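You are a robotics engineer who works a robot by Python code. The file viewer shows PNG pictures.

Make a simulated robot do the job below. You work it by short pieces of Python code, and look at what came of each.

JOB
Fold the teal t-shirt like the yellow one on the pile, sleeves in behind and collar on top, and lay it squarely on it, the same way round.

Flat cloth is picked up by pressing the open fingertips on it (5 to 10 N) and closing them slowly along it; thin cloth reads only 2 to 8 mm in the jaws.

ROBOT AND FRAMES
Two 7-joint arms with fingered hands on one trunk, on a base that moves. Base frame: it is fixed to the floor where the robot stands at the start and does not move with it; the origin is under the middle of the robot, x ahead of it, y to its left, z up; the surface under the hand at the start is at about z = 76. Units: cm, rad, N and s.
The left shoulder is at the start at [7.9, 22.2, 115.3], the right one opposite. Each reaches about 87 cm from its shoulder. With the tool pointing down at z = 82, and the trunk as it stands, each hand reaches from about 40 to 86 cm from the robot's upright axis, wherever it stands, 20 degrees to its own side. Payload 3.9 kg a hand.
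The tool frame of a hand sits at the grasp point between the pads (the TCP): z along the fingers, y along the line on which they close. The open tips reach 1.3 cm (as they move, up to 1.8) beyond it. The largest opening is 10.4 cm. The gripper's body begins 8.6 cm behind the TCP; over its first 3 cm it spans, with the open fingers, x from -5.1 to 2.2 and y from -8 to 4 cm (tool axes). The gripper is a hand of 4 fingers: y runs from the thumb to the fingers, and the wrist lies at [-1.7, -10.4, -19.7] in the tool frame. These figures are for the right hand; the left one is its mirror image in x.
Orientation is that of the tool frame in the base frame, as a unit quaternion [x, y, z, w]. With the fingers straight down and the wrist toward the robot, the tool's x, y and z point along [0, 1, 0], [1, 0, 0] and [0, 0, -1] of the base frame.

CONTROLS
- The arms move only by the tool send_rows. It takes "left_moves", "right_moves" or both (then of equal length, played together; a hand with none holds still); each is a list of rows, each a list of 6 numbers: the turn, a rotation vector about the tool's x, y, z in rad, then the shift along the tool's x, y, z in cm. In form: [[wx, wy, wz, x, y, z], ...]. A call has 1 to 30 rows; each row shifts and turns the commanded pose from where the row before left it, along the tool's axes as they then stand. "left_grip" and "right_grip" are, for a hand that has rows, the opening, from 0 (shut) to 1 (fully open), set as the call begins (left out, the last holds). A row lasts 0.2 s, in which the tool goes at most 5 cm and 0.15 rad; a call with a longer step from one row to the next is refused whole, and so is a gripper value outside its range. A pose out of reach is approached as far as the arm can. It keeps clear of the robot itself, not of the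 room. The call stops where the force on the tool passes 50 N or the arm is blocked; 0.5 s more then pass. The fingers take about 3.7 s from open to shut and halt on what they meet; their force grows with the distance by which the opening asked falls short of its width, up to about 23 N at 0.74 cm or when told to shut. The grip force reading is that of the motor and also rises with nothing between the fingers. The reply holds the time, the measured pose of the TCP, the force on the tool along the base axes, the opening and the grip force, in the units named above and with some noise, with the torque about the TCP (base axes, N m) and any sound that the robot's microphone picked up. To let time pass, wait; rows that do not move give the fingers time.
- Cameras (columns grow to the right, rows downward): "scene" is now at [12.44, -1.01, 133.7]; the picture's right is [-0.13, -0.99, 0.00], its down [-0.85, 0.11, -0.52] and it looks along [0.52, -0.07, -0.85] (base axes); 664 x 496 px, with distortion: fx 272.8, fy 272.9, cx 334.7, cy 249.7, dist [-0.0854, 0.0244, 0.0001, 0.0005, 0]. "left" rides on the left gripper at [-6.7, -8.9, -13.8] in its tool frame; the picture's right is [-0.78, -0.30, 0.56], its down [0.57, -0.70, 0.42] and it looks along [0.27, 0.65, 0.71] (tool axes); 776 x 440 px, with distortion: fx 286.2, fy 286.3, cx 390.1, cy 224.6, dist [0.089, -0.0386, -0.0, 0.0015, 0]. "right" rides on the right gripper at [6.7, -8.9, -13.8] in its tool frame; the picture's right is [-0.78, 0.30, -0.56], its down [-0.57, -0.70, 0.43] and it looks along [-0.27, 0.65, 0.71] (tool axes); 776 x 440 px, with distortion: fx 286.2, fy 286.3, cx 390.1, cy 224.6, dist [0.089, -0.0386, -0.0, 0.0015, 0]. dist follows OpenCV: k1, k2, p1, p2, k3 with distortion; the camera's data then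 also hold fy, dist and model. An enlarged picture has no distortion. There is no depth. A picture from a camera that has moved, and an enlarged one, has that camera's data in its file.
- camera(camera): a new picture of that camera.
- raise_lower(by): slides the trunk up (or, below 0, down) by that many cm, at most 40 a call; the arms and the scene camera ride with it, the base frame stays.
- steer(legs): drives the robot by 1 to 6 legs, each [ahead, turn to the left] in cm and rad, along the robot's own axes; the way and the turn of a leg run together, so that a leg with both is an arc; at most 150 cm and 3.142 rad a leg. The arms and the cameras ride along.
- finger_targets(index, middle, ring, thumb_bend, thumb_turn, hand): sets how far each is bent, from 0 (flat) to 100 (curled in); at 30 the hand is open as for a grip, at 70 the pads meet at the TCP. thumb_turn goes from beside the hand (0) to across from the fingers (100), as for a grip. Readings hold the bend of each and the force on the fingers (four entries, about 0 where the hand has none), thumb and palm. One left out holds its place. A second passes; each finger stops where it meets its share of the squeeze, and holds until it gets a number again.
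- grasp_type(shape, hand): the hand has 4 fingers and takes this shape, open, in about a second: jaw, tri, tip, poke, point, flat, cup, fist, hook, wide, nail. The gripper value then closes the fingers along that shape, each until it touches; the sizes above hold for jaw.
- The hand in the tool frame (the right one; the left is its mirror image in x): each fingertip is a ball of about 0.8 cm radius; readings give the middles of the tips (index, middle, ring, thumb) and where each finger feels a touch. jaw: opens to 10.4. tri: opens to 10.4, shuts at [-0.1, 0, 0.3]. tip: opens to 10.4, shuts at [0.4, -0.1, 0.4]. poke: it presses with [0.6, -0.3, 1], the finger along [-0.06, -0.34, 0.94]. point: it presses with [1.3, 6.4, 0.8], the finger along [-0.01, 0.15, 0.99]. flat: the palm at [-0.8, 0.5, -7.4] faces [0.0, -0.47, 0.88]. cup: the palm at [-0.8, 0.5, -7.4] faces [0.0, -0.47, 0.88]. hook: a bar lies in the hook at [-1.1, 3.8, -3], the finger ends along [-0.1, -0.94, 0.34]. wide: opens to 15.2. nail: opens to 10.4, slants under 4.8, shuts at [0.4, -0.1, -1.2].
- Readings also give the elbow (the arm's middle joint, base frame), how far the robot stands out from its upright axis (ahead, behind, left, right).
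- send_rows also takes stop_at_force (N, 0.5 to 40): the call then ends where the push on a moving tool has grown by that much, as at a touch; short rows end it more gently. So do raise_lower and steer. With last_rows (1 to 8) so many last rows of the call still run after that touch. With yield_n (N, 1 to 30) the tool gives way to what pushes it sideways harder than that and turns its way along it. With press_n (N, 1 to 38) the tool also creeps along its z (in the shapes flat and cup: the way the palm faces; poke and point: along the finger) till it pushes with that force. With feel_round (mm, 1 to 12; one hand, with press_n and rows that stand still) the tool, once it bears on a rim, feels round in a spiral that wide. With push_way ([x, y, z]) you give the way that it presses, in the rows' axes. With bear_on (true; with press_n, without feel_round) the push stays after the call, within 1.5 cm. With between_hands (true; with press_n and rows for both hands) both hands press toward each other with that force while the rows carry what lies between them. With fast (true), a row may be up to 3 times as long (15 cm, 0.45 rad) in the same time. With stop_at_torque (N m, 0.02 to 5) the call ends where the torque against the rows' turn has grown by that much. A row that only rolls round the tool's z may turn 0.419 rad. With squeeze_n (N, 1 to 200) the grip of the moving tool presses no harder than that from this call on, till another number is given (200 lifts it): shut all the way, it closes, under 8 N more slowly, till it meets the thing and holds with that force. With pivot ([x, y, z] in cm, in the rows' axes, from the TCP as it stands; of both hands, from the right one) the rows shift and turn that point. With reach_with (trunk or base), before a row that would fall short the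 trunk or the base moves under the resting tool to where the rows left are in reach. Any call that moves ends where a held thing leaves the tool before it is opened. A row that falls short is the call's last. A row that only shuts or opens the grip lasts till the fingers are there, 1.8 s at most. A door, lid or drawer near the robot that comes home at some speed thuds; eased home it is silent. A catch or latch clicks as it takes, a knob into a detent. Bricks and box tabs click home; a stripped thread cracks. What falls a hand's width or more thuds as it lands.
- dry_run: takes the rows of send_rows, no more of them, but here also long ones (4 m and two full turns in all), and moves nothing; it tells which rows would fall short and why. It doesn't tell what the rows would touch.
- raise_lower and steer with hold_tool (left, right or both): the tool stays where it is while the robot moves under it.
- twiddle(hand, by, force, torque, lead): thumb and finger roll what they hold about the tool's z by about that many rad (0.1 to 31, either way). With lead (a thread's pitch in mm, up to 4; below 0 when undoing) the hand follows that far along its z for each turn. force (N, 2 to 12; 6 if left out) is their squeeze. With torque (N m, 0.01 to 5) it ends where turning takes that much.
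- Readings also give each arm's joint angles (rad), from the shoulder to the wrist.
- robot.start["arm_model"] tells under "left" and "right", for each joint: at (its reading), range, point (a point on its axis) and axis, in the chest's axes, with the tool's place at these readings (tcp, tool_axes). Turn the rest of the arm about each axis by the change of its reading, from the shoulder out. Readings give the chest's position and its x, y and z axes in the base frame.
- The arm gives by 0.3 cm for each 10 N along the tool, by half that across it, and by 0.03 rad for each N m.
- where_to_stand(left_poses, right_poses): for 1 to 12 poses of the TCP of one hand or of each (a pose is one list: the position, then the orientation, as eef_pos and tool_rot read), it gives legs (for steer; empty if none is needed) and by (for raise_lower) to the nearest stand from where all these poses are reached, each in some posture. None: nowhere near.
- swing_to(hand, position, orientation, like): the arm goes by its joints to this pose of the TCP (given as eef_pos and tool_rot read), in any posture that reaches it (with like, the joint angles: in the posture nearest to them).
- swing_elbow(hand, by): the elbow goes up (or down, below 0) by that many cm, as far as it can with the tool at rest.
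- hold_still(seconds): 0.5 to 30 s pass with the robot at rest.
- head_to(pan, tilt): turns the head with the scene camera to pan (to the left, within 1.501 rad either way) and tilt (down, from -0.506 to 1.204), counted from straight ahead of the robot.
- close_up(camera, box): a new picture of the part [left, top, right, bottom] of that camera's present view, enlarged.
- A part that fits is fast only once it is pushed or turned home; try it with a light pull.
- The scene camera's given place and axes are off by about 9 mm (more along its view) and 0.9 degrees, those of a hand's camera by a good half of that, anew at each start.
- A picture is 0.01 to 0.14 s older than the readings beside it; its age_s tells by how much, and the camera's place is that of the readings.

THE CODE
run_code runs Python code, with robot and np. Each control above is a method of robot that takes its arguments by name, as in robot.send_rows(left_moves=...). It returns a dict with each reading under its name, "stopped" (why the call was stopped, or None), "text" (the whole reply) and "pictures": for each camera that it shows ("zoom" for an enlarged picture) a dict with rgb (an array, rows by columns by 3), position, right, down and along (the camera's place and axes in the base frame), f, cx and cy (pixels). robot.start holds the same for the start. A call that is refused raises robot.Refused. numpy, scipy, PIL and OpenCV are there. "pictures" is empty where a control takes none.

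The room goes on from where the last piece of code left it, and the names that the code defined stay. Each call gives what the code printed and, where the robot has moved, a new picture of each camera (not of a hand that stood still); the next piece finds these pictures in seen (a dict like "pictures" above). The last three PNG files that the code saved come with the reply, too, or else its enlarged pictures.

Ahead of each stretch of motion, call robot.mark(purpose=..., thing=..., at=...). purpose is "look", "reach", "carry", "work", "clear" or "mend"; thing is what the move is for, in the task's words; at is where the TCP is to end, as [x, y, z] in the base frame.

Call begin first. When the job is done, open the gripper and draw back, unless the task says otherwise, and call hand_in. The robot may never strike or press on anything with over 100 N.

Request:
begin()

```text
The code runs in /workdir/runs/start0.
time_s: 0.0
left_eef_pos: [50.83, 16.77, 98.17]
left_tool_rot: [0.706, 0.708, -0.002, -0.002]
left_wrist_force: [0.0, 0.0, 0.0]
left_ft_torque: [0.0, 0.0, 0.0]
left_grip_width: 10.37
left_gripper_force: 0.0
left_shape: jaw
left_bend: [30.0, 30.0, 30.0, 30.0, 98.0]
left_finger forces: [0.1, 0.1, 0.1, 0.0, 0.0, 0.0]
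left_fingertips: [[-1.21, 5.86, 0.37], [1.09, 6.06, 0.36], [3.49, 6.11, -0.04], [0.04, -6.01, 0.05]]
left_joint angles: [0.471, 0.789, -0.419, 2.372, 0.569, -1.794, 0.925]
left_elbow: [22.19, 40.7, 97.9]
right_eef_pos: [54.3, -27.19, 103.28]
right_tool_rot: [0.707, 0.707, 0.002, 0.002]
right_wrist_force: [0.0, 0.0, 0.0]
right_ft_torque: [0.0, 0.0, 0.0]
right_grip_width: 10.37
right_gripper_force: 0.0
right_shape: jaw
right_bend: [30.0, 30.0, 30.0, 30.0, 98.0]
right_finger forces: [0.1, 0.0, 0.1, 0.0, 0.1, 0.0]
right_fingertips: [[1.2, 5.93, 0.28], [-1.15, 6.03, 0.38], [-3.46, 5.89, -0.04], [0.01, -5.98, 0.07]]
right_joint angles: [0.445, 0.956, -0.11, 2.241, 0.836, -1.71, 0.709]
right_elbow: [20.49, -44.58, 101.7]
trunk travel left (down, up): [-60.4, 33.6]
robot x, y, heading: [-0.1, -0.08, -0.001]
stands out: [62.0, 24.0, 48.0, 53.0]
chest position: [0.02, 0.0, 115.07]
chest axes: [[1.0, 0.0, -0.0002], [0.0, 1.0, 0.0], [0.0002, 0.0, 1.0]]
head pan, tilt: [-0.134, 1.025]
at 0 s; pictures: scene, right, left
```

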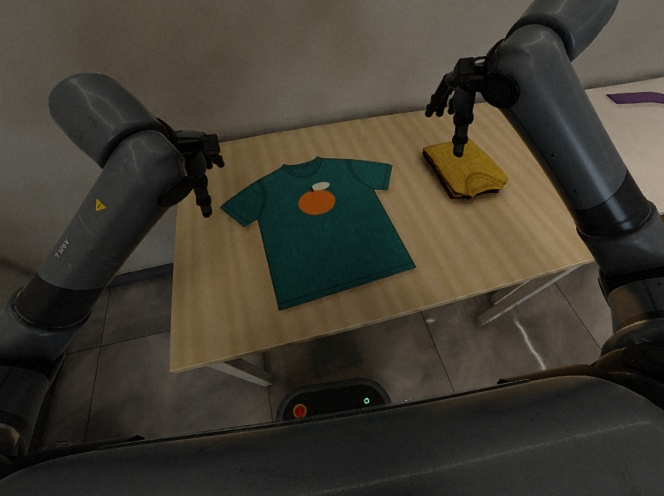

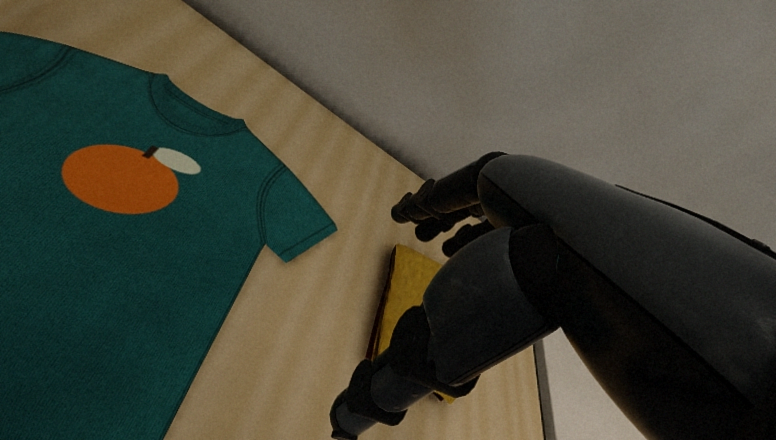

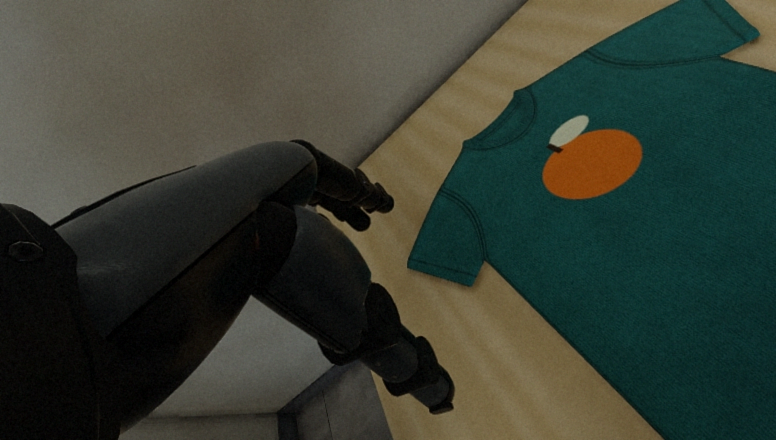

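```python
print(robot.start.keys())
for k,v in robot.start['pictures'].items():
    print(k,{a:(b if a!='rgb' else b.shape) for a,b in v.items()})
z1=robot.close_up(camera='scene',box=[400,120,530,220])
z2=robot.close_up(camera='scene',box=[200,130,440,320])
print(z1['text'])
for k,v in z1['pictures'].items():
    print(k,{a:(b if a!='rgb' else b.shape) for a,b in v.items()})
```

```text
dict_keys(['stopped', 'text', 'time_s', 'left_eef_pos', 'left_tool_rot', 'left_wrist_force', 'left_ft_torque', 'left_grip_width', 'left_gripper_force', 'left_shape', 'left_bend', 'left_finger forces', 'left_fingertips', 'left_joint angles', 'left_elbow', 'right_eef_pos', 'right_tool_rot', 'right_wrist_force', 'right_ft_torque', 'right_grip_width', 'right_gripper_force', 'right_shape', 'right_bend', 'right_finger forces', 'right_fingertips', 'right_joint angles', 'right_elbow', 'trunk travel left (down, up)', 'robot x, y, heading', 'stands out', 'chest position', 'chest axes', 'head pan, tilt', 'pictures', 'arm_model'])
scene {'position': array([ 12.44,  -1.01, 133.7 ]), 'right': array([-0.1341, -0.991 ,  0.    ]), 'down': array([-0.8467,  0.1145, -0.5197]), 'along': array([ 0.515 , -0.0697, -0.8544]), 'f': 272.8, 'cx': 334.7, 'cy': 249.7, 'fy': 272.9, 'dist': array([-0.0854,  0.0244,  0.0001,  0.0005,  0.    ]), 'model': 'radial', 'age_s': 0.051, 'rgb': (496, 664, 3)}
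right {'position': array([ 45.3 , -20.51, 116.95]), 'right': array([ 0.2941, -0.775 ,  0.5594]), 'down': array([-0.6975, -0.5742, -0.4287]), 'along': array([ 0.6534, -0.2642, -0.7094]), 'f': 286.2, 'cx': 390.1, 'cy': 224.6, 'fy': 286.3, 'dist': array([ 0.089 , -0.0386, -0.    ,  0.0015,  0.    ]), 'model': 'radial', 'age_s': 0.035, 'rgb': (440, 776, 3)}
left {'position': array([ 42.02,   9.99, 112.03]), 'right': array([-0.2965, -0.7775, -0.5546]), 'down': array([-0.7064,  0.5693, -0.4205]), 'along': array([ 0.6428,  0.2672, -0.718 ]), 'f': 286.2, 'cx': 390.1, 'cy': 224.6, 'fy': 286.3, 'dist': array([ 0.089 , -0.0386, -0.    ,  0.0015,  0.    ]), 'model': 'radial', 'age_s': 0.023, 'rgb': (440, 776, 3)}
4.65 times; it has an f, cx and cy of its own
zoom {'position': array([ 12.44,  -1.01, 133.7 ]), 'right': array([-0.1341, -0.991 ,  0.    ]), 'down': array([-0.8467,  0.1145, -0.5197]), 'along': array([ 0.515 , -0.0697, -0.8544]), 'f': 1268.9, 'cx': -300.0, 'cy': 636.9, 'age_s': 0.051, 'rgb': (498, 664, 3)}
at 0 s; pictures: 002_zoom.png, 003_zoom.png
```

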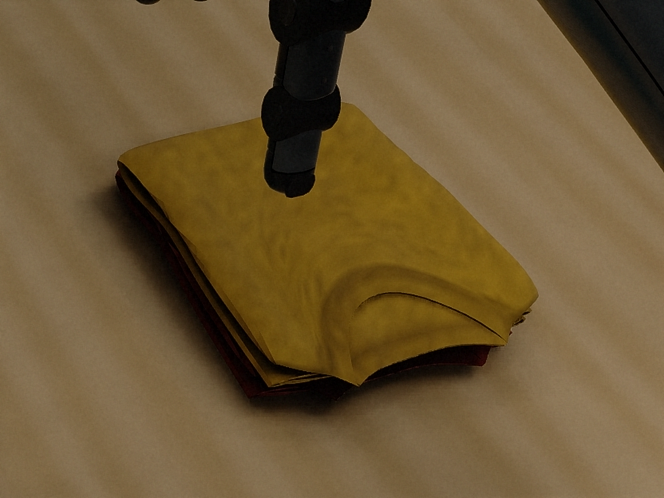

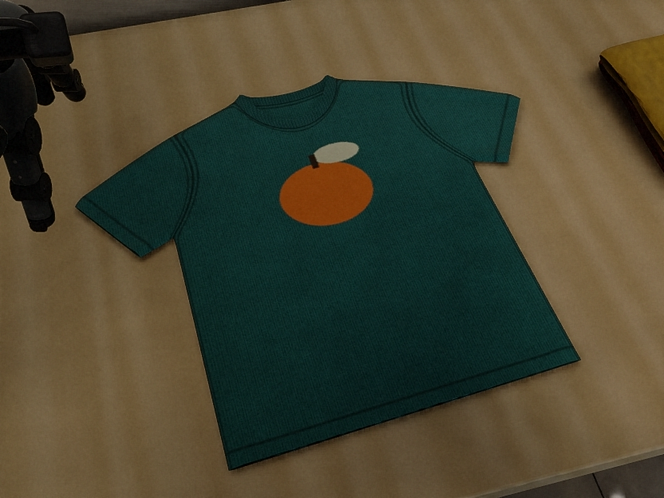

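```python
import cv2
from PIL import Image, ImageDraw
from scipy.spatial.transform import Rotation as Rot
def camK(p):
    K=np.array([[p['f'],0,p['cx']],[0,p.get('fy',p['f']),p['cy']],[0,0,1.]])
    d=np.array(p.get('dist',np.zeros(5)),float)
    R=np.array([p['right'],p['down'],p['along']],float)
    return K,d,R,np.array(p['position'],float)
def ray(p,uv):
    K,d,R,c=camK(p)
    n=cv2.undistortPointsIter(np.array(uv,float).reshape(-1,1,2),K,d,None,None,(3,100,1e-9)).reshape(-1,2)
    v=np.c_[n,np.ones(len(n))]@R
    return c,v
def unproj(p,uv,z=76):
    c,v=ray(p,uv)
    t=(z-c[2])/v[:,2]
    return c+v*t[:,None]
def proj(p,P):
    K,d,R,c=camK(p)
    Q=(np.array(P,float).reshape(-1,3)-c)@R.T
    x=Q[:,0]/Q[:,2];y=Q[:,1]/Q[:,2]
    r2=x*x+y*y
    k=1+d[0]*r2+d[1]*r2**2+d[4]*r2**3
    xd=x*k+2*d[2]*x*y+d[3]*(r2+2*x*x); yd=y*k+d[2]*(r2+2*y*y)+2*d[3]*x*y
    uv=np.c_[K[0,0]*xd+K[0,2],K[1,1]*yd+K[1,2]]
    uv[(Q[:,2]<=0)|(r2>3.2)]=-1e4
    return uv
def ortho(p,xr=(20,90),yr=(-60,40),z=76,s=10,gain=1.8,name=None,grid=5):
    W=int((yr[1]-yr[0])*s);H=int((xr[1]-xr[0])*s)
    u,v=np.meshgrid(np.arange(W),np.arange(H))
    P=np.stack([xr[1]-v/s,yr[1]-u/s,np.full(u.shape,z,float)],-1).reshape(-1,3)
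    uv=proj(p,P).astype(np.float32).reshape(H,W,2)
    im=cv2.remap(p['rgb'],uv[...,0],uv[...,1],cv2.INTER_CUBIC)
    im=np.clip(im.astype(float)*gain,0,255).astype(np.uint8)
    I=Image.fromarray(im);D=ImageDraw.Draw(I,'RGBA')
    if grid:
        for x in range(int(np.ceil(xr[0]/grid))*grid,int(xr[1])+1,grid):
            D.line([(0,(xr[1]-x)*s),(W,(xr[1]-x)*s)],fill=(255,255,255,50));D.text((2,(xr[1]-x)*s),str(x),fill=(255,255,0,255))
        for y in range(int(np.ceil(yr[0]/grid))*grid,int(yr[1])+1,grid):
            D.line([((yr[1]-y)*s,0),((yr[1]-y)*s,H)],fill=(255,255,255,50));D.text(((yr[1]-y)*s+2,2),str(y),fill=(255,255,0,255))
    if name:I.save(name)
    return I
S=robot.start['pictures']
ortho(S['scene'],xr=(15,90),yr=(-70,40),name='o1.png')
ortho(S['left'],xr=(15,90),yr=(-70,40),name='o2.png')
ortho(S['right'],xr=(15,90),yr=(-70,40),name='o3.png')
print(robot.start['arm_model'])
```

```text
{'left': {'at': [0.47054, 0.78906, -0.41818, 2.3712, 0.5688, -1.7949, 0.9245], 'range': [[-1.15192, 2.96706], [-0.40143, 2.56563], [-2.56563, 2.56563], [0.03491, 2.51327], [-2.86234, 2.86234], [-2.00713, 2.00713], [-3.00197, 3.00197]], 'point': [[6.98, 15.36, 0.01], [7.91, 22.24, 0.22], [11.38, 28.15, -5.1], [22.17, 40.71, -17.12], [28.64, 32.75, -12.36], [40.46, 18.44, 2.83], [43.74, 18.45, -1.58]], 'axis': [[0.0001, -0.9553, -0.2955], [0.8913, -0.134, 0.4332], [-0.4003, -0.6813, 0.6129], [-0.1673, -0.6032, -0.7798], [-0.3402, 0.7777, -0.5286], [-0.6393, -0.6035, -0.4765], [-0.5967, -0.0014, 0.8024]], 'slides': [False, False, False, False, False, False, False], 'tcp': [50.78, 16.79, -16.89], 'tool_axes': [[-0.0021, 1.0, 0.0001], [1.0, 0.0021, -0.0063], [-0.0063, 0.0001, -1.0]]}, 'right': {'at': [0.44541, 0.95644, -0.11065, 2.24065, 0.83601, -1.71007, 0.70791], 'range':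 [[-1.15192, 2.96706], [-0.40143, 2.56563], [-2.56563, 2.56563], [0.03491, 2.51327], [-2.86234, 2.86234], [-2.00713, 2.00713], [-3.00197, 3.00197]], 'point': [[6.98, -15.35, 0.01], [7.87, -22.24, 0.2], [10.83, -29.13, -4.16], [20.5, -44.64, -13.36], [28.61, -39.12, -7.75], [43.7, -28.87, 7.82], [47.04, -28.88, 3.45]], 'axis': [[-0.0001, -0.9553, 0.2955], [-0.9023, -0.1273, -0.4118], [0.3414, -0.7943, -0.5025], [-0.1619, -0.5763, 0.801], [0.5138, 0.6438, 0.567], [0.5166, -0.7599, 0.3946], [0.6069, -0.0001, -0.7948]], 'slides': [False, False, False, False, False, False, False], 'tcp': [54.27, -27.2, -11.77], 'tool_axes': [[0.0003, 1.0, 0.0001], [1.0, -0.0003, 0.0064], [0.0064, 0.0, -1.0]]}}
at 0 s; pictures: o1.png, o2.png, o3.png
```

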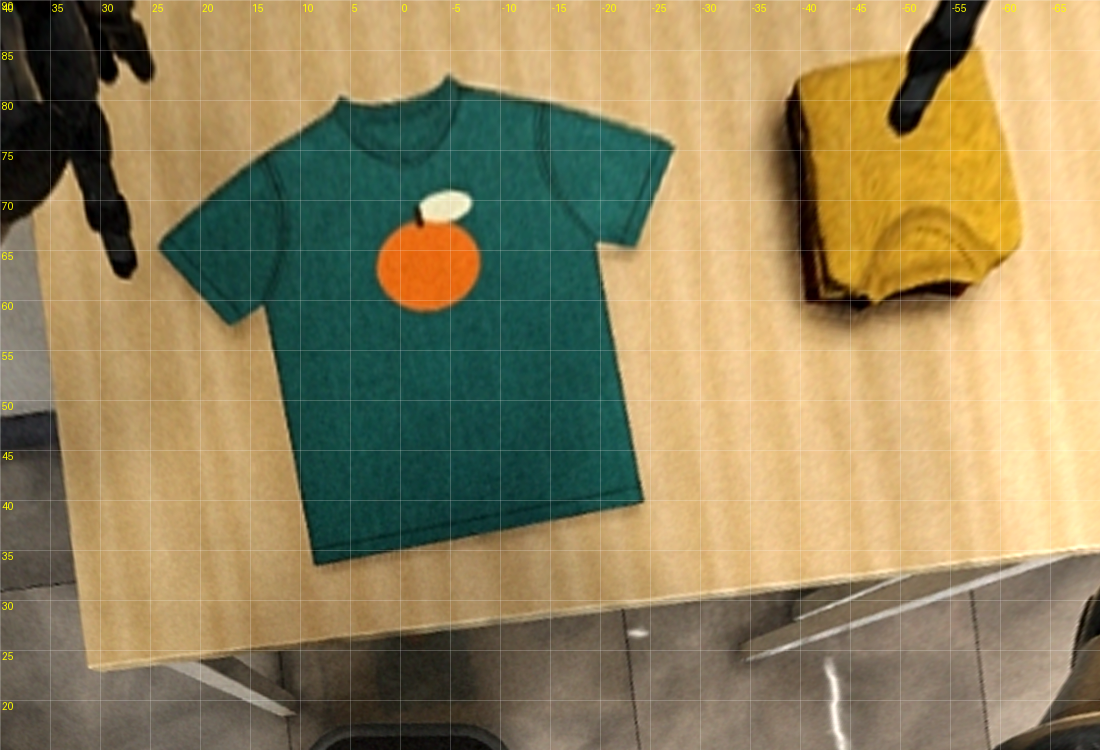

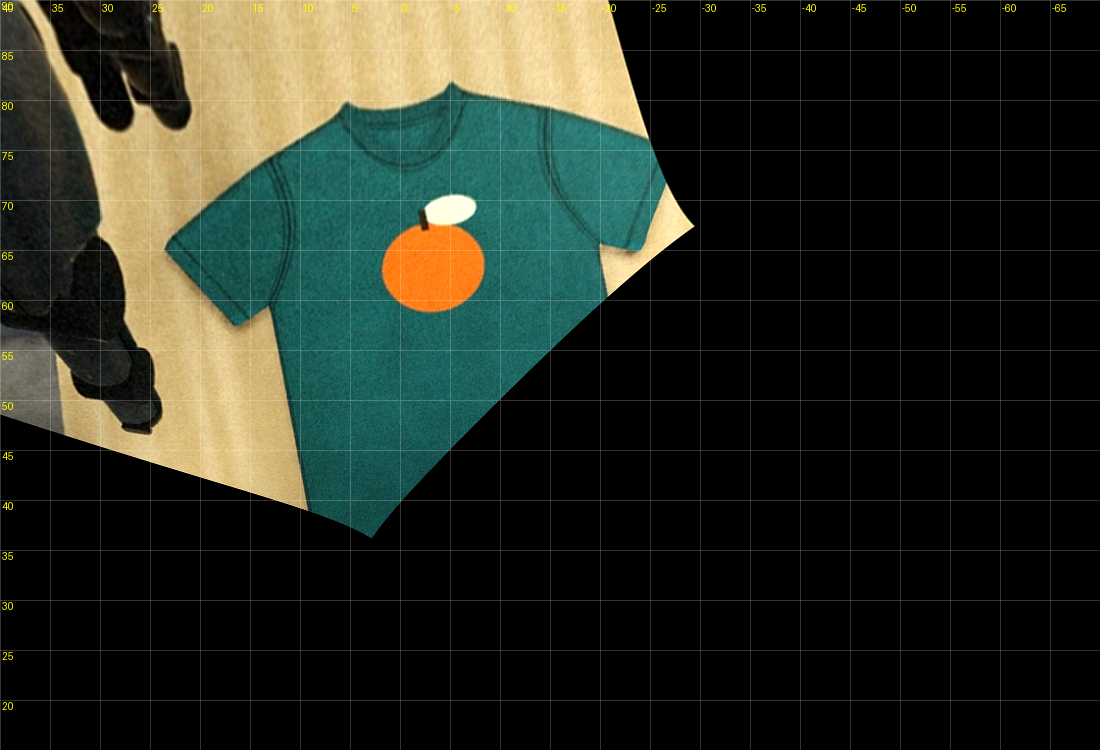

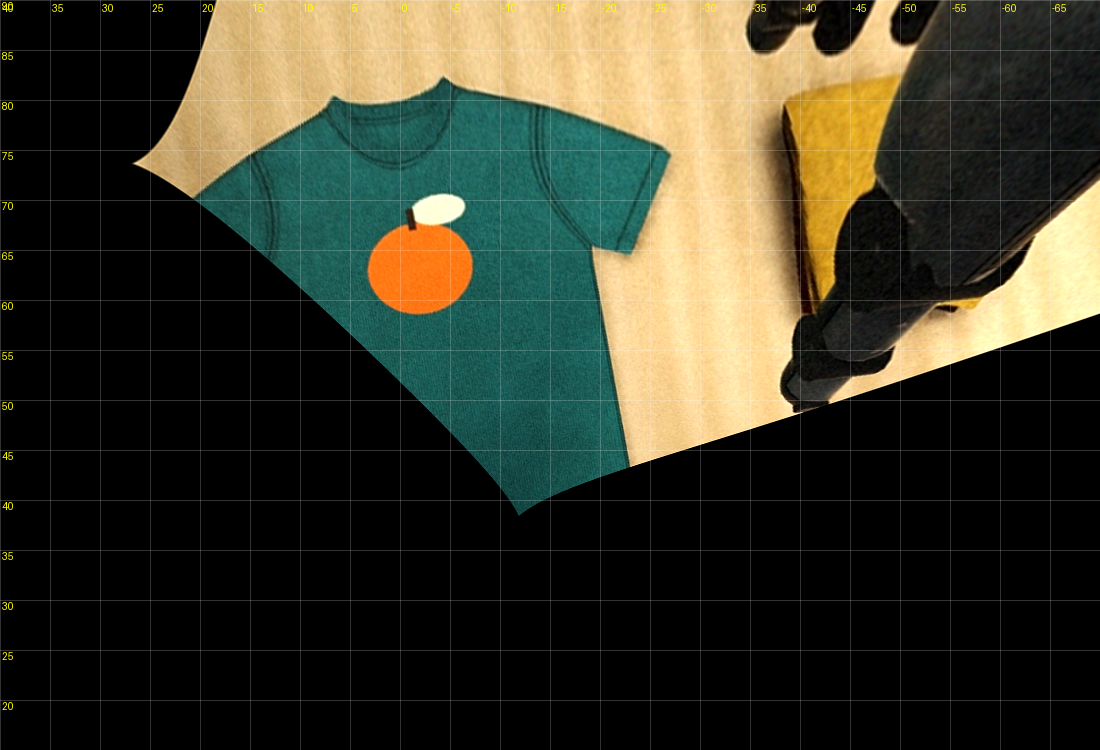

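```python
def zoom(cam,box,name=None,gain=2.0):
    z=robot.close_up(camera=cam,box=box)['pictures']['zoom']
    if name: Image.fromarray(np.clip(z['rgb'].astype(float)*gain,0,255).astype(np.uint8)).save(name)
    return z
za=zoom('right',[130,50,290,160],'a.png',2.5)
zb=zoom('scene',[265,250,375,320],'b.png',2.5)
zc=zoom('right',[330,230,480,420],'c.png',2.5)
```

```text
at 0 s; pictures: a.png, b.png, c.png
```

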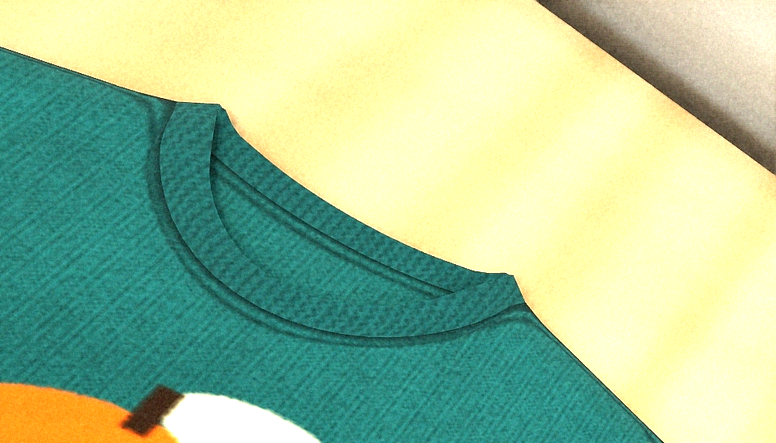

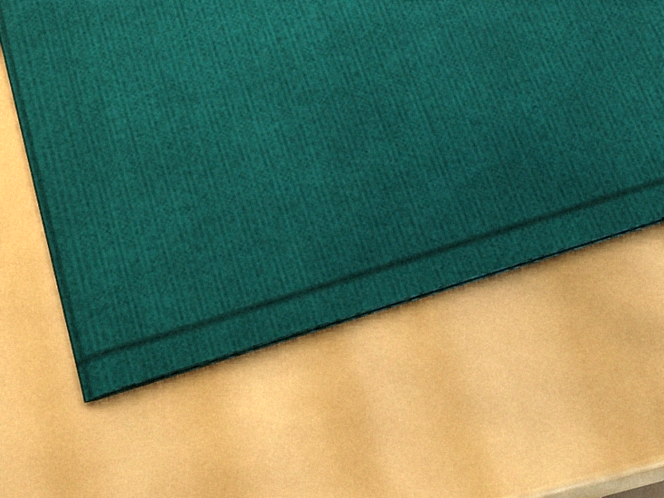

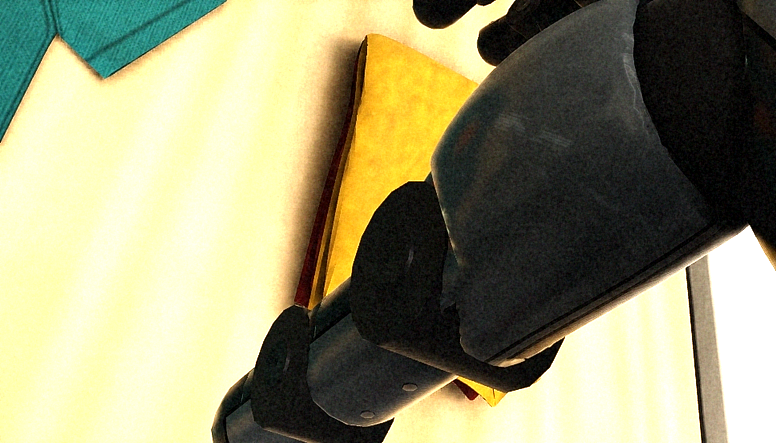

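```python
zp=zoom('scene',[415,130,520,210],'a.png',2.2)
zs=zoom('left',[390,200,530,300],'b.png',2.5)
ortho(S['scene'],xr=(10,130),yr=(-110,50),s=6,name='c.png',grid=10)
```

```text
at 0 s; pictures: a.png, b.png, c.png
```

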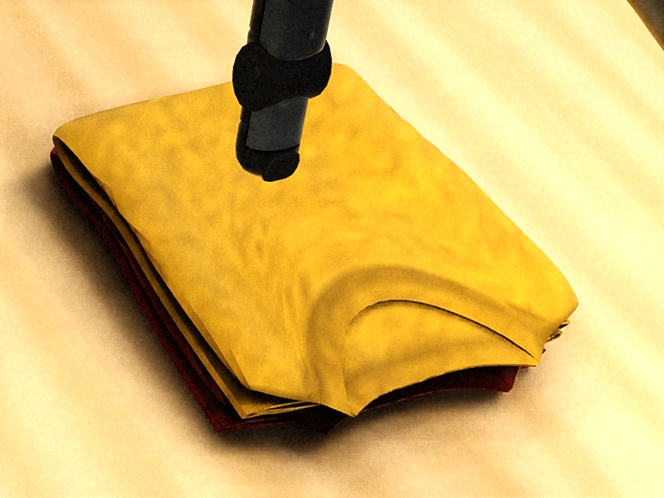

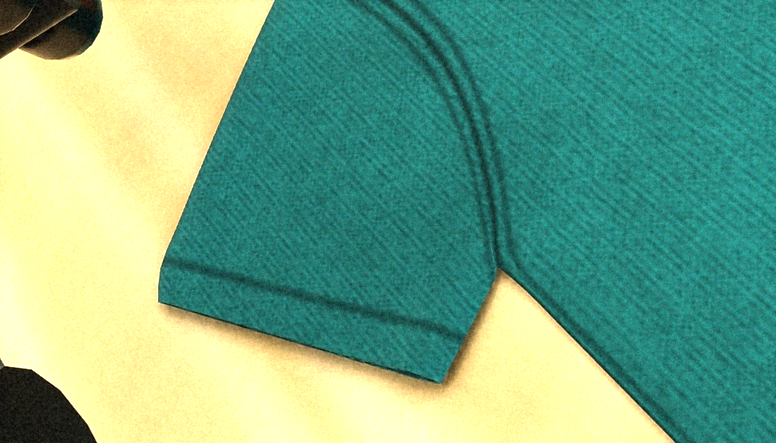

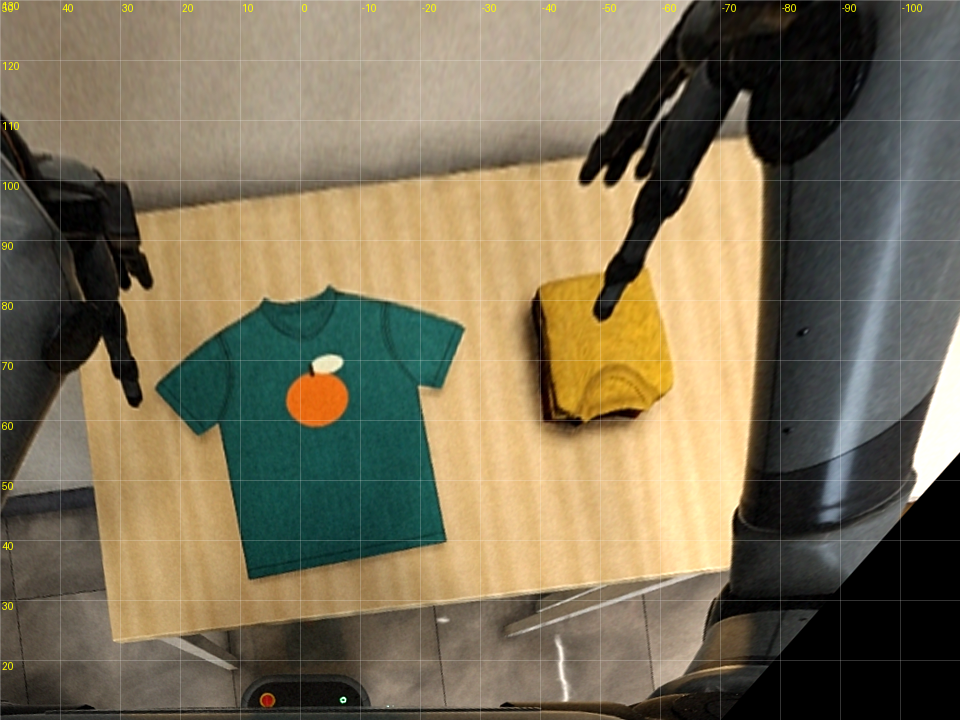

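```python
def tri(obs):
    A=np.zeros((3,3));b=np.zeros(3);L=[]
    for p,uv in obs:
        c,v=ray(p,[uv]);v=v[0]/np.linalg.norm(v[0]);M=np.eye(3)-np.outer(v,v);A+=M;b+=M@c;L.append((M,c))
    X=np.linalg.solve(A,b)
    return X,[round(float(np.linalg.norm(M@(X-c))),2) for M,c in L]
# features read from the ortho views (pixel -> z=76 point -> ray)
def o2p(u,v): return [90-v/10,40-u/10,76]
F={'neckL':{'scene':(341,96),'left':(346,101),'right':(334,96)},
   'neckR':{'scene':(449,74),'left':(452,82),'right':(443,77)},
   'pitR':{'scene':(597,242),'left':(599,243),'right':(592,246)},
   'stem':{'scene':(420,226),'left':(425,230),'right':(412,229)},
   'cuffRlo':{'scene':(636,247),'left':(640,251),'right':(630,255)},
   'pitL':{'scene':(265,305),'left':(270,305)},
   'cuffLlo':{'scene':(231,325),'left':(236,326)},
   'cuffLhi':{'scene':(159,246),'left':(165,249)},
   'cuffRhi':{'scene':(675,147),'right':(671,154)}}
for k,d in F.items():
    print(k,*tri([(S[c],proj(S[c],o2p(*uv))[0]) for c,uv in d.items()]))
print('pile far-left',tri([(zp,(55,132)),(zc,(367,36))]))
for z in (77,78,79,80):
    print(z,np.round(unproj(zp,[(55,132),(345,62),(578,303),(247,388),(355,416),(540,366)],z),1)[:,:2].tolist())
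print('red low corners',np.round(unproj(zp,[(51,160),(218,433),(513,391)],76.5),1))
print('hem',unproj(zb,[(86,402)]))
```

```text
neckL [79.00308787  5.65758576 77.21009746] [0.1, 0.28, 0.27]
neckR [81.05842393 -4.81059424 77.0995731 ] [0.13, 0.31, 0.18]
pitR [ 65.09335628 -19.3043557   76.77711207] [0.14, 0.11, 0.1]
stem [66.13385504 -1.97175423 77.4375281 ] [0.07, 0.11, 0.18]
cuffRlo [ 64.08160867 -22.97474718  77.19857105] [0.15, 0.11, 0.14]
pitL [59.04646868 13.13526362 76.71053213] [0.22, 0.22]
cuffLlo [57.037618   16.48340408 76.68761902] [0.22, 0.22]
cuffLhi [64.36862142 23.34398058 77.12723382] [0.25, 0.25]
cuffRhi [ 73.51263074 -26.80643007  77.5876744 ] [0.06, 0.06]
pile far-left (array([ 75.04052047, -36.01877583,  81.51666526]), [0.12, 0.12])
77 [[80.5, -38.9], [84.2, -57.0], [64.4, -61.0], [61.1, -42.4], [58.7, -46.9], [60.6, -57.1]]
78 [[79.3, -38.3], [82.9, -56.0], [63.5, -59.9], [60.3, -41.7], [57.9, -46.0], [59.8, -56.1]]
79 [[78.1, -37.6], [81.6, -55.0], [62.6, -58.8], [59.4, -41.0], [57.1, -45.2], [58.9, -55.1]]
80 [[76.9, -36.9], [80.4, -54.0], [61.7, -57.8], [58.6, -40.2], [56.3, -44.4], [58.1, -54.1]]
red low corners [[ 78.9 -38.4  76.5]
 [ 59.  -40.3  76.5]
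 [ 59.7 -55.5  76.5]]
hem [[33.37688044  8.49166771 76.        ]]
at 0 s; pictures: none, as the robot has not moved
```

```python
from scipy.optimize import least_squares
AM=robot.start['arm_model']
def rotm(a,t):
    K=np.array([[0,-a[2],a[1]],[a[2],0,-a[0]],[-a[1],a[0],0]]);return np.eye(3)+np.sin(t)*K+(1-np.cos(t))*K@K
def fk(h,q):
    m=AM[h];R=np.eye(3);t=np.zeros(3);pts=[]
    for i in range(7):
        a=np.array(m['axis'][i]);a=a/np.linalg.norm(a);p=np.array(m['point'][i])
        pts.append(R@p+t)
        Ri=rotm(a,q[i]-m['at'][i]);t=R@(p-Ri@p)+t;R=R@Ri
    return R@np.array(m['tcp'])+t,R@np.array(m['tool_axes']).T,np.array(pts)
def Rz(d): return Rot.from_euler('z',d,degrees=True).as_matrix()
R0=np.array([[0,1,0],[1,0,0],[0,0,-1.]]).T
def toolR(yaw,tilt=0,roll=0):
    # yaw: heading of tool y (deg); tilt>0: fingers point toward +y side (forward); roll about tool y
    return Rz(yaw)@R0@Rot.from_euler('x',-tilt,degrees=True).as_matrix()@Rot.from_euler('y',roll,degrees=True).as_matrix()
print(np.round(toolR(0,30),2))
# shirt frame
TH=10.7;U=Rz(TH)@np.array([1,0,0.]);V=Rz(TH)@np.array([0,1,0.])
Z0=76.5
pts={'hemL':unproj(zb,[(86,402)],Z0)[0],'hemR':unproj(z2['pictures']['zoom'],[(580,359)],Z0)[0]}
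for k,d in F.items():
    pts[k]=np.mean([unproj(S[c],proj(S[c],o2p(*uv)),Z0)[0] for c,uv in d.items()],0)
O=(pts['hemL']+pts['hemR'])/2
for k,p in pts.items(): print(k,np.round(p,1),round((p-O)@U,1),round((p-O)@V,1))
def sp(u,v,z=77.5): 
    p=O+u*U+v*V;return np.array([p[0],p[1],z])
def pose(p,R): return list(map(float,p))+list(map(float,Rot.from_matrix(R).as_quat()))
for v in (9,-9):
  for yaw in (TH+90,TH-90):
    if yaw>0: r=robot.where_to_stand(left_poses=[pose(sp(3.5,v),toolR(yaw))],right_poses=[pose(sp(39,v),toolR(yaw))])
    else: r=robot.where_to_stand(right_poses=[pose(sp(3.5,v),toolR(yaw))],left_poses=[pose(sp(39,v),toolR(yaw))])
    print(v,yaw,r['text'] if r else r)
zoom('scene',[130,110,250,225],'a.png',3);zoom('scene',[410,40,540,165],'b.png',3);zoom('scene',[150,280,620,440],'c.png',3)
```

```text
[[ 0.    0.87  0.5 ]
 [ 1.    0.    0.  ]
 [ 0.    0.5  -0.87]]
hemL [33.2  8.4 76.5] -0.1 16.6
hemR [ 39.6 -24.2  76.5] 0.1 -16.6
neckL [79.7  5.9 76.5] 45.1 5.5
neckR [81.7 -4.8 76.5] 45.1 -5.3
pitR [ 65.3 -19.4  76.5] 26.3 -16.7
stem [66.8 -1.9 76.5] 31.0 0.2
cuffRlo [ 64.6 -23.3  76.5] 24.8 -20.4
pitL [59.2 13.2 76.5] 26.3 16.5
cuffLlo [57.2 16.5 76.5] 25.0 20.2
cuffLhi [64.9 23.6 76.5] 33.8 25.7
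cuffRhi [ 74.5 -27.1  76.5] 33.9 -26.0
9 100.7 legs: [[30.0, 0.0]]
by: 10.0
9 -79.3 legs: [[15.0, 0.0]]
by: -10.0
-9 100.7 legs: [[0.0, -0.321], [23.72, 0.0], [0.0, 0.321]]
by: -10.0
-9 -79.3 legs: [[15.0, 0.0], [0.0, -0.262]]
by: -10.0
at 0 s; pictures: scene, a.png, b.png, c.png
```

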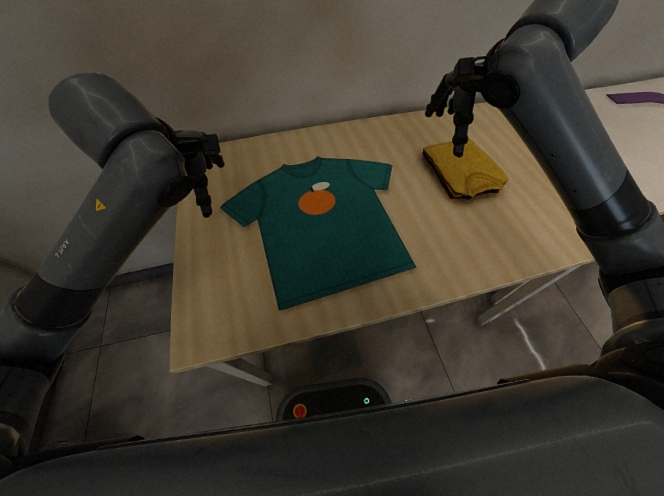

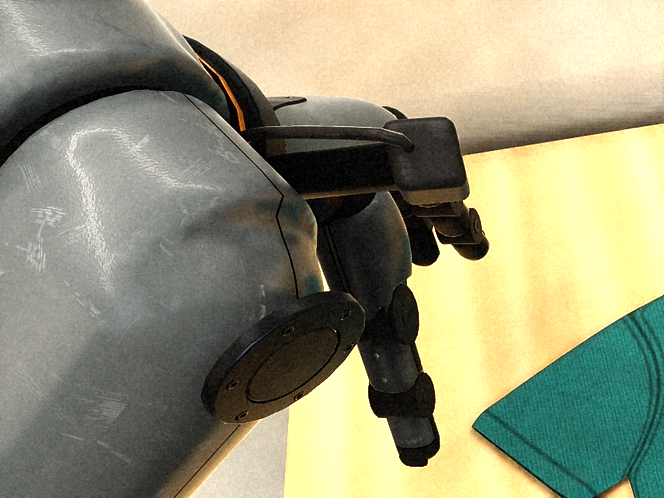

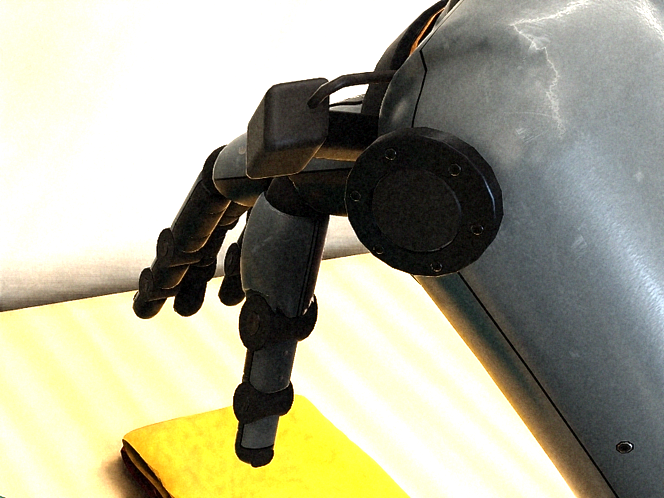

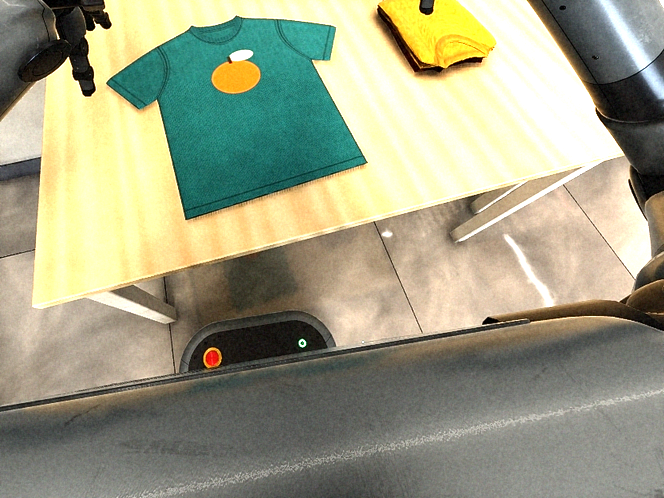

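```python
import time
last=robot.start
def cur(h,r=None):
    r=r or last
    return np.array(r[h+'_eef_pos'],float),Rot.from_quat(r[h+'_tool_rot']).as_matrix()
def rows_from(p,R,path):
    out=[]
    for p2,R2 in path:
        out.append([float(x) for x in np.r_[Rot.from_matrix(R.T@R2).as_rotvec(),R.T@(np.array(p2)-p)]]);p,R=np.array(p2),R2
    return out
def to_base(b,p,R):
    # b=(x,y,heading deg,trunk dz) hypothetical -> as if robot stood as at the start
    Q=Rz(-b[2]);return Q@(np.array(p)-np.array([b[0],b[1],b[3]])),Q@R
def dry(b,Lp,Rp):
    kw={}
    if Lp: kw['left_moves']=rows_from(*cur('left'),[to_base(b,*x) for x in Lp])
    if Rp: kw['right_moves']=rows_from(*cur('right'),[to_base(b,*x) for x in Rp])
    return robot.dry_run(**kw)
t=time.time()
r=dry((8,-26,45,-5),[(sp(3.5,9,85),toolR(TH+90)),(sp(3.5,9),toolR(TH+90))],[(sp(39,9,85),toolR(TH+90)),(sp(39,9),toolR(TH+90))])
print({k:v for k,v in r.items() if k!='pictures'},time.time()-t)
r=dry((8,-26,35,-5),[(sp(3.5,-9,85),toolR(TH+90)),(sp(3.5,-9),toolR(TH+90))],[(sp(39,-9,85),toolR(TH+90)),(sp(39,-9),toolR(TH+90))])
print(r['text'])
sc=S['scene']
print('table front',unproj(sc,[(170,372),(590,260)],76))
print('legs on floor',unproj(sc,[(270,386),(480,324)],0))
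print('wall foot',unproj(sc,[(110,278),(172,270)],0))
```

```text
{'stopped': None, 'text': 'every row is in reach\nleft fingertips at the last pose, as now bent (base frame): [[45.1, 2.4, 82.2], [43.2, 3.8, 82.1], [41.3, 5.1, 82.5], [37.4, -6.7, 82.4]]\nright fingertips at the last pose, as now bent (base frame): [[72.5, -16.3, 82.2], [74.4, -17.5, 82.1], [76.4, -18.9, 82.5], [66.8, -26.8, 82.4]]', 'every row is in reach': '', 'left fingertips at the last pose, as now bent (base frame)': [[45.1, 2.4, 82.2], [43.2, 3.8, 82.1], [41.3, 5.1, 82.5], [37.4, -6.7, 82.4]], 'right fingertips at the last pose, as now bent (base frame)': [[72.5, -16.3, 82.2], [74.4, -17.5, 82.1], [76.4, -18.9, 82.5], [66.8, -26.8, 82.4]]} 0.06580662727355957
left hand would fall short: row 1, 2 (row 1: joint 6, 7 at its end (1 is at the shoulder); short by 6.5 cm and 0.227 rad; another posture of the arm reaches the last pose; with reach_with the robot looks for a place from which the rows are in reach)
left fingertips at the last pose, as now bent (base frame): [[36.6, -6.2, 82.2], [34.5, -5.1, 82.1], [32.3, -4.2, 82.5], [30.6, -16.5, 82.4]]
right fingertips at the last pose, as now bent (base frame): [[66.8, -19.8, 82.2], [68.9, -20.7, 82.1], [71.1, -21.8, 82.5], [63.0, -31.2, 82.4]]
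table front [[ 23.10012793  31.05426924  76.        ]
 [ 35.3639231  -70.29119255  76.        ]]
legs on floor [[ 26.02994308  26.45502181   0.        ]
 [ 39.7603019  -78.63733379   0.        ]]
wall foot [[ 91.52909409 117.00062538   0.        ]
 [ 92.06826992  80.99315448   0.        ]]
at 0 s; pictures: scene
```

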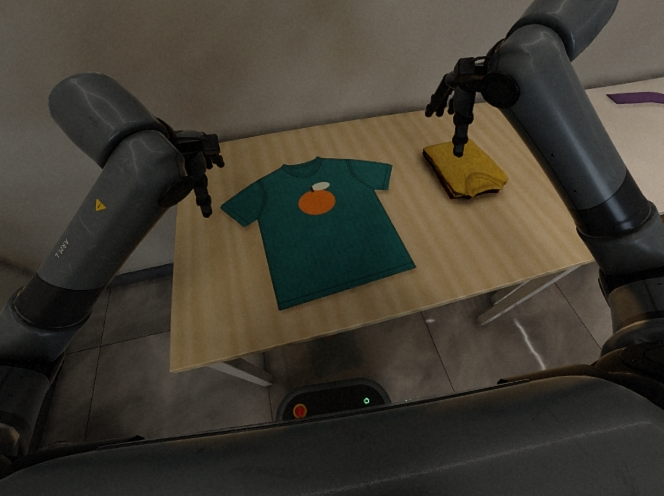

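```python
def pair(c,yaw,half,tilt=0,spread=0,roll=0):
    # two hands side by side: centre c, common tool-y heading yaw
    lat=Rz(yaw)@np.array([0,1.,0]);c=np.array(c,float)
    return (c+half*lat,toolR(yaw-spread,tilt,roll)),(c-half*lat,toolR(yaw+spread,tilt,-roll))
def dryp(b,ps):
    r=dry(b,[p[0] for p in ps],[p[1] for p in ps]);return [l for l in r['text'].split('\n') if 'fingertips' not in l]
def fwd(c,yaw,d,z): 
    p=np.array([c[0],c[1],0.])+d*(Rz(yaw)@np.array([1.,0,0]));p[2]=z;return p
c1=sp(21.25,-9)
def seqM1(cs,yl):
    y0=TH-90;H=17.75
    ps=[pair(c1+[0,0,8],y0,H),pair(c1,y0,H),pair(c1+[-2,2,17],y0,H),pair(c1+[-3,2,35],y0+20,H),
        pair(fwd(cs,yl,12,112),(y0+yl)/2+10,H),pair(fwd(cs,yl,12,112),yl,H),pair(fwd(cs,yl,0,100),yl,H),pair(fwd(cs,yl,-8,92),yl,H),pair(fwd(cs,yl,0,85),yl,H,-10),pair(fwd(cs,yl,7,78.5),yl,H,-25)]
    return ps
for b in [(3.5,-1,-25,0),(3.5,-1,-25,-6),(5,-1,-20,0),(5,-2,-30,0),(6,0,-25,0),(0,0,-25,-6),(0,0,-30,-6)]:
    print(b,dryp(b,seqM1((55,-8),5)))
```

```text
(3.5, -1, -25, 0) ['left hand would fall short: row 7, 8, 9 (row 7: joint 4, 6 at its end (1 is at the shoulder); short by 6.5 cm and 0.0 rad; another posture of the arm reaches the last pose; with reach_with the robot looks for a place from which the rows are in reach)']
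(3.5, -1, -25, -6) ['left hand would fall short: row 7, 8, 9 (row 7: joint 4 at its end (1 is at the shoulder); short by 3.9 cm and 0.0 rad; another posture of the arm reaches the last pose; with reach_with the robot looks for a place from which the rows are in reach)']
(5, -1, -20, 0) ['left hand would fall short: row 7, 8, 9 (row 7: joint 4, 6 at its end (1 is at the shoulder); short by 6.5 cm and 0.0 rad; another posture of the arm reaches the last pose; with reach_with the robot looks for a place from which the rows are in reach)', 'right hand would fall short: row 3 (row 3: joint 6, 7 at its end (1 is at the shoulder); short by 9.8 cm and 0.0 rad; another posture of the arm reaches the last pose; with reach_with the robot looks for a place from which the rows are in reach)']
(5, -2, -30, 0) ['left hand would fall short: row 7, 8, 9 (row 7: joint 4 at its end (1 is at the shoulder); short by 9.4 cm and 0.0 rad; another posture of the arm reaches the last pose; with reach_with the robot looks for a place from which the rows are in reach)']
(6, 0, -25, 0) ['left hand would fall short: row 7, 8, 9 (row 7: joint 4 at its end (1 is at the shoulder); short by 9.2 cm and 0.0 rad; another posture of the arm reaches the last pose; with reach_with the robot looks for a place from which the rows are in reach)', 'right hand would fall short: row 3 (row 3: joint 6, 7 at its end (1 is at the shoulder); short by 3.3 cm and 0.0 rad; another posture of the arm reaches the last pose; with reach_with the robot looks for a place from which the rows are in reach)']
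(0, 0, -25, -6) ['left hand would fall short: row 7, 8, 9 (row 7: joint 4 at its end (1 is at the shoulder); short by 0.7 cm and 0.0 rad; another posture of the arm reaches the last pose; with reach_with the robot looks for a place from which the rows are in reach)']
(0, 0, -30, -6) ['left hand would fall short: row 7, 8, 9 (row 7: joint 4 at its end (1 is at the shoulder); short by 1.9 cm and 0.0 rad; another posture of the arm reaches the last pose; with reach_with the robot looks for a place from which the rows are in reach)', 'right hand would fall short: row 10 (row 10: the arm is stretched; short by 1.7 cm and 0.052 rad; no clear posture reaches the last pose from here; it does with the base 10.0 cm ahead and 0.0 to the left; it does with the tool turned by [0.297, -0.436, 0.0] rad about the base axes; with reach_with the robot looks for a place from which the rows are in reach)']
at 0 s; pictures: scene
```

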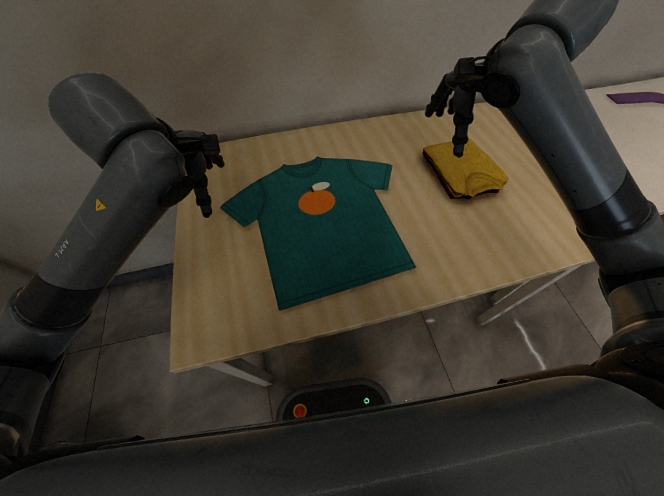

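```python
def ok(b,ps):
    l=dryp(b,ps); return l[0].startswith('every'),l
def lay(cs,yl,H=17.75):
    return [pair(fwd(cs,yl,13,112),yl,H),pair(fwd(cs,yl,2,101),yl,H),pair(fwd(cs,yl,-8,92),yl,H),pair(fwd(cs,yl,0,85),yl,H,-10),pair(fwd(cs,yl,7,78.5),yl,H,-25)]
def pick3(cs,yl,spread=20,half=6.3):
    y=yl-90
    return [pair(fwd(cs,0,0,88),yl-45,12,0,spread+10),pair(fwd(cs,0,0,84),y,half,0,spread),pair(fwd(cs,0,0,77.7),y,half,0,spread),pair(fwd(cs,0,0,103),y,half,0,spread)]
import itertools
for dz in (0,-6):
  for yl in (15,25,35):
    print('dz',dz,'yl',yl)
    for x in (48,52,56,60):
        s=''
        for y in (-15,-10,-5,0,5,10):
            a=ok((0,0,0,dz),lay((x,y),yl))[0];c=ok((0,0,0,dz),pick3((x,y),yl))[0]
            s+=' '+('L' if a else '-')+('P' if c else '-')
        print('  ',x,s)
print(ok((0,0,0,0),pick3((55,-5),25)))
```

```text
dz 0 yl 15
   48  -- -- -- -- -P -P
   52  LP -P -P -P -P -P
   56  LP LP LP LP LP LP
   60  L- L- LP LP L- -P
dz 0 yl 25
   48  L- -- -- -P -P -P
   52  LP -P -P -P -P -P
   56  LP LP -P -P -P -P
   60  -- -P -P -P -P -P
dz 0 yl 35
   48  L- -- -- -P -P -P
   52  LP LP -P -P -P -P
   56  -P -P -P -P -P -P
   60  -P -P -P -P -P -P
dz -6 yl 15
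   48  -- -- -- -- -P -P
   52  LP -P -P -P -P -P
   56  LP LP -P -P -P -P
   60  L- LP LP LP LP LP
dz -6 yl 25
   48  L- -- -- -P -P -P
   52  LP -P -P -P -P -P
   56  LP LP -P -P -P -P
   60  -P -P -P -P -P -P
dz -6 yl 35
   48  L- -- -- -P -P -P
   52  LP LP -P -P -P -P
   56  LP LP -P -P -P -P
   60  -P -P -P -P -P -P
(True, ['every row is in reach'])
at 0 s; pictures: scene
```

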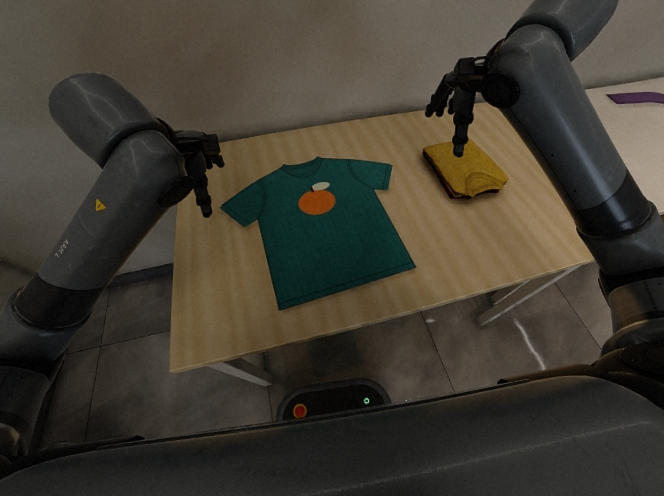

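```python
def full(cs,yl):
    y0=TH-90;H=17.75
    ps=[pair(c1+[0,0,8],y0,H),pair(c1+[1,0,-0.5],y0,H),pair(c1+[-1,0,-0.5],y0,H),pair(c1+[1,3,17],y0+3,H),pair(c1+[4,6,33],y0+10,H),pair(c1+[6,7,35],(y0+yl)/2,H)]
    return ps+lay(cs,yl)+pick3(cs,yl)
for hd in (-15,-19,-23):
  for d in (0,2,4):
    s=''
    for dz in (0,-6):
      for cs,yl in (((56,-10),-8),((58,-10),-5),((60,-10),-5),((60,-10),-10)):
        b=(d,-d*0.17,hd,dz);o,l=ok(b,full(cs,yl))
        s+=' | '+('OK' if o else ';'.join(x[0]+x.split('short: row')[1].split('(')[0].replace(' ','') for x in l if 'short: row' in x))
    print(hd,d,s)
PC=np.array([78.7,-45.5]);PY=11
def place(tilt=-25,spread=20):
    return [pair(fwd(PC,PY,-28,103),PY,6.3,0,spread),pair(fwd(PC,PY,-22,102),PY,6.3,0,spread),pair(fwd(PC,PY,-10,90),PY,6.3,tilt/2,spread),pair(fwd(PC,PY,-1,82.5),PY,6.3,tilt,spread),pair(fwd(PC,PY,1,87),PY,6.3,tilt,spread)]
for x,y in ((8,-15),(10,-20),(10,-25),(11,-30),(12,-35),(13,-40)):
    print(x,y,[(hd,''.join('Y' if ok((x,y,hd,0),place(t))[0] else '-' for t in (0,-12,-25))) for hd in (-25,-18,-10,-3,5)])
```

```text
-15 0  | l1,2,3,4,5 | l1,2,3,4,5 | l1,2,3,4,5 | l1,2,3,4,5,14,15;r15 | l2,3,5,13;r13 | l2,3,5;r15 | l2,3,5;r15 | l2,3,5,14,15;r13,14
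-15 2  | l2,13;r13 | l2 | l2 | l2 | l9,13;r13,14 | l14;r13,14 | r15 | r15
-15 4  | l13;r13 | l13;r13 | OK | OK | l9;r9 | l9,14;r13,14 | l13;r13 | l13;r13
-19 0  | l2,3 | l2,3 | l2,3;r11 | l2,3 | l2,5,9,13 | l2,5,13;r13,14 | l2,5;r15 | l2,5;r15
-19 2  | l2 | l2,13;r13 | l2 | l2 | l9,13;r13,14 | l9 | l14;r13,14 | r15
-19 4  | l9,13;r13 | l13 | l13;r13 | l13 | l9,10,14;r13,14 | l9,13;r13,14 | l9 | OK
-23 0  | l2 | l2 | l2;r11 | l2;r11 | l9,13;r13 | l9,13;r13 | l13;r11,13 | r15
-23 2  | l9 | OK | r13 | OK | l9,10,14;r13,14 | l9 | l9,13;r13 | OK
-23 4  | l9 | l9,13;r13 | OK | l13;r13 | l9,10,14;r13,14 | l9,10 | l9 | l9,13;r13
8 -15 [(-25, '---'), (-18, '---'), (-10, 'Y--'), (-3, '---'), (5, '---')]
10 -20 [(-25, '---'), (-18, 'Y--'), (-10, 'YY-'), (-3, 'Y--'), (5, '---')]
10 -25 [(-25, '---'), (-18, 'Y--'), (-10, 'YY-'), (-3, 'YY-'), (5, 'Y--')]
11 -30 [(-25, '---'), (-18, 'YY-'), (-10, 'YY-'), (-3, '---'), (5, '---')]
12 -35 [(-25, '---'), (-18, '---'), (-10, '---'), (-3, '---'), (5, '---')]
13 -40 [(-25, '---'), (-18, '---'), (-10, '---'), (-3, '---'), (5, '---')]
at 0 s; pictures: scene
```

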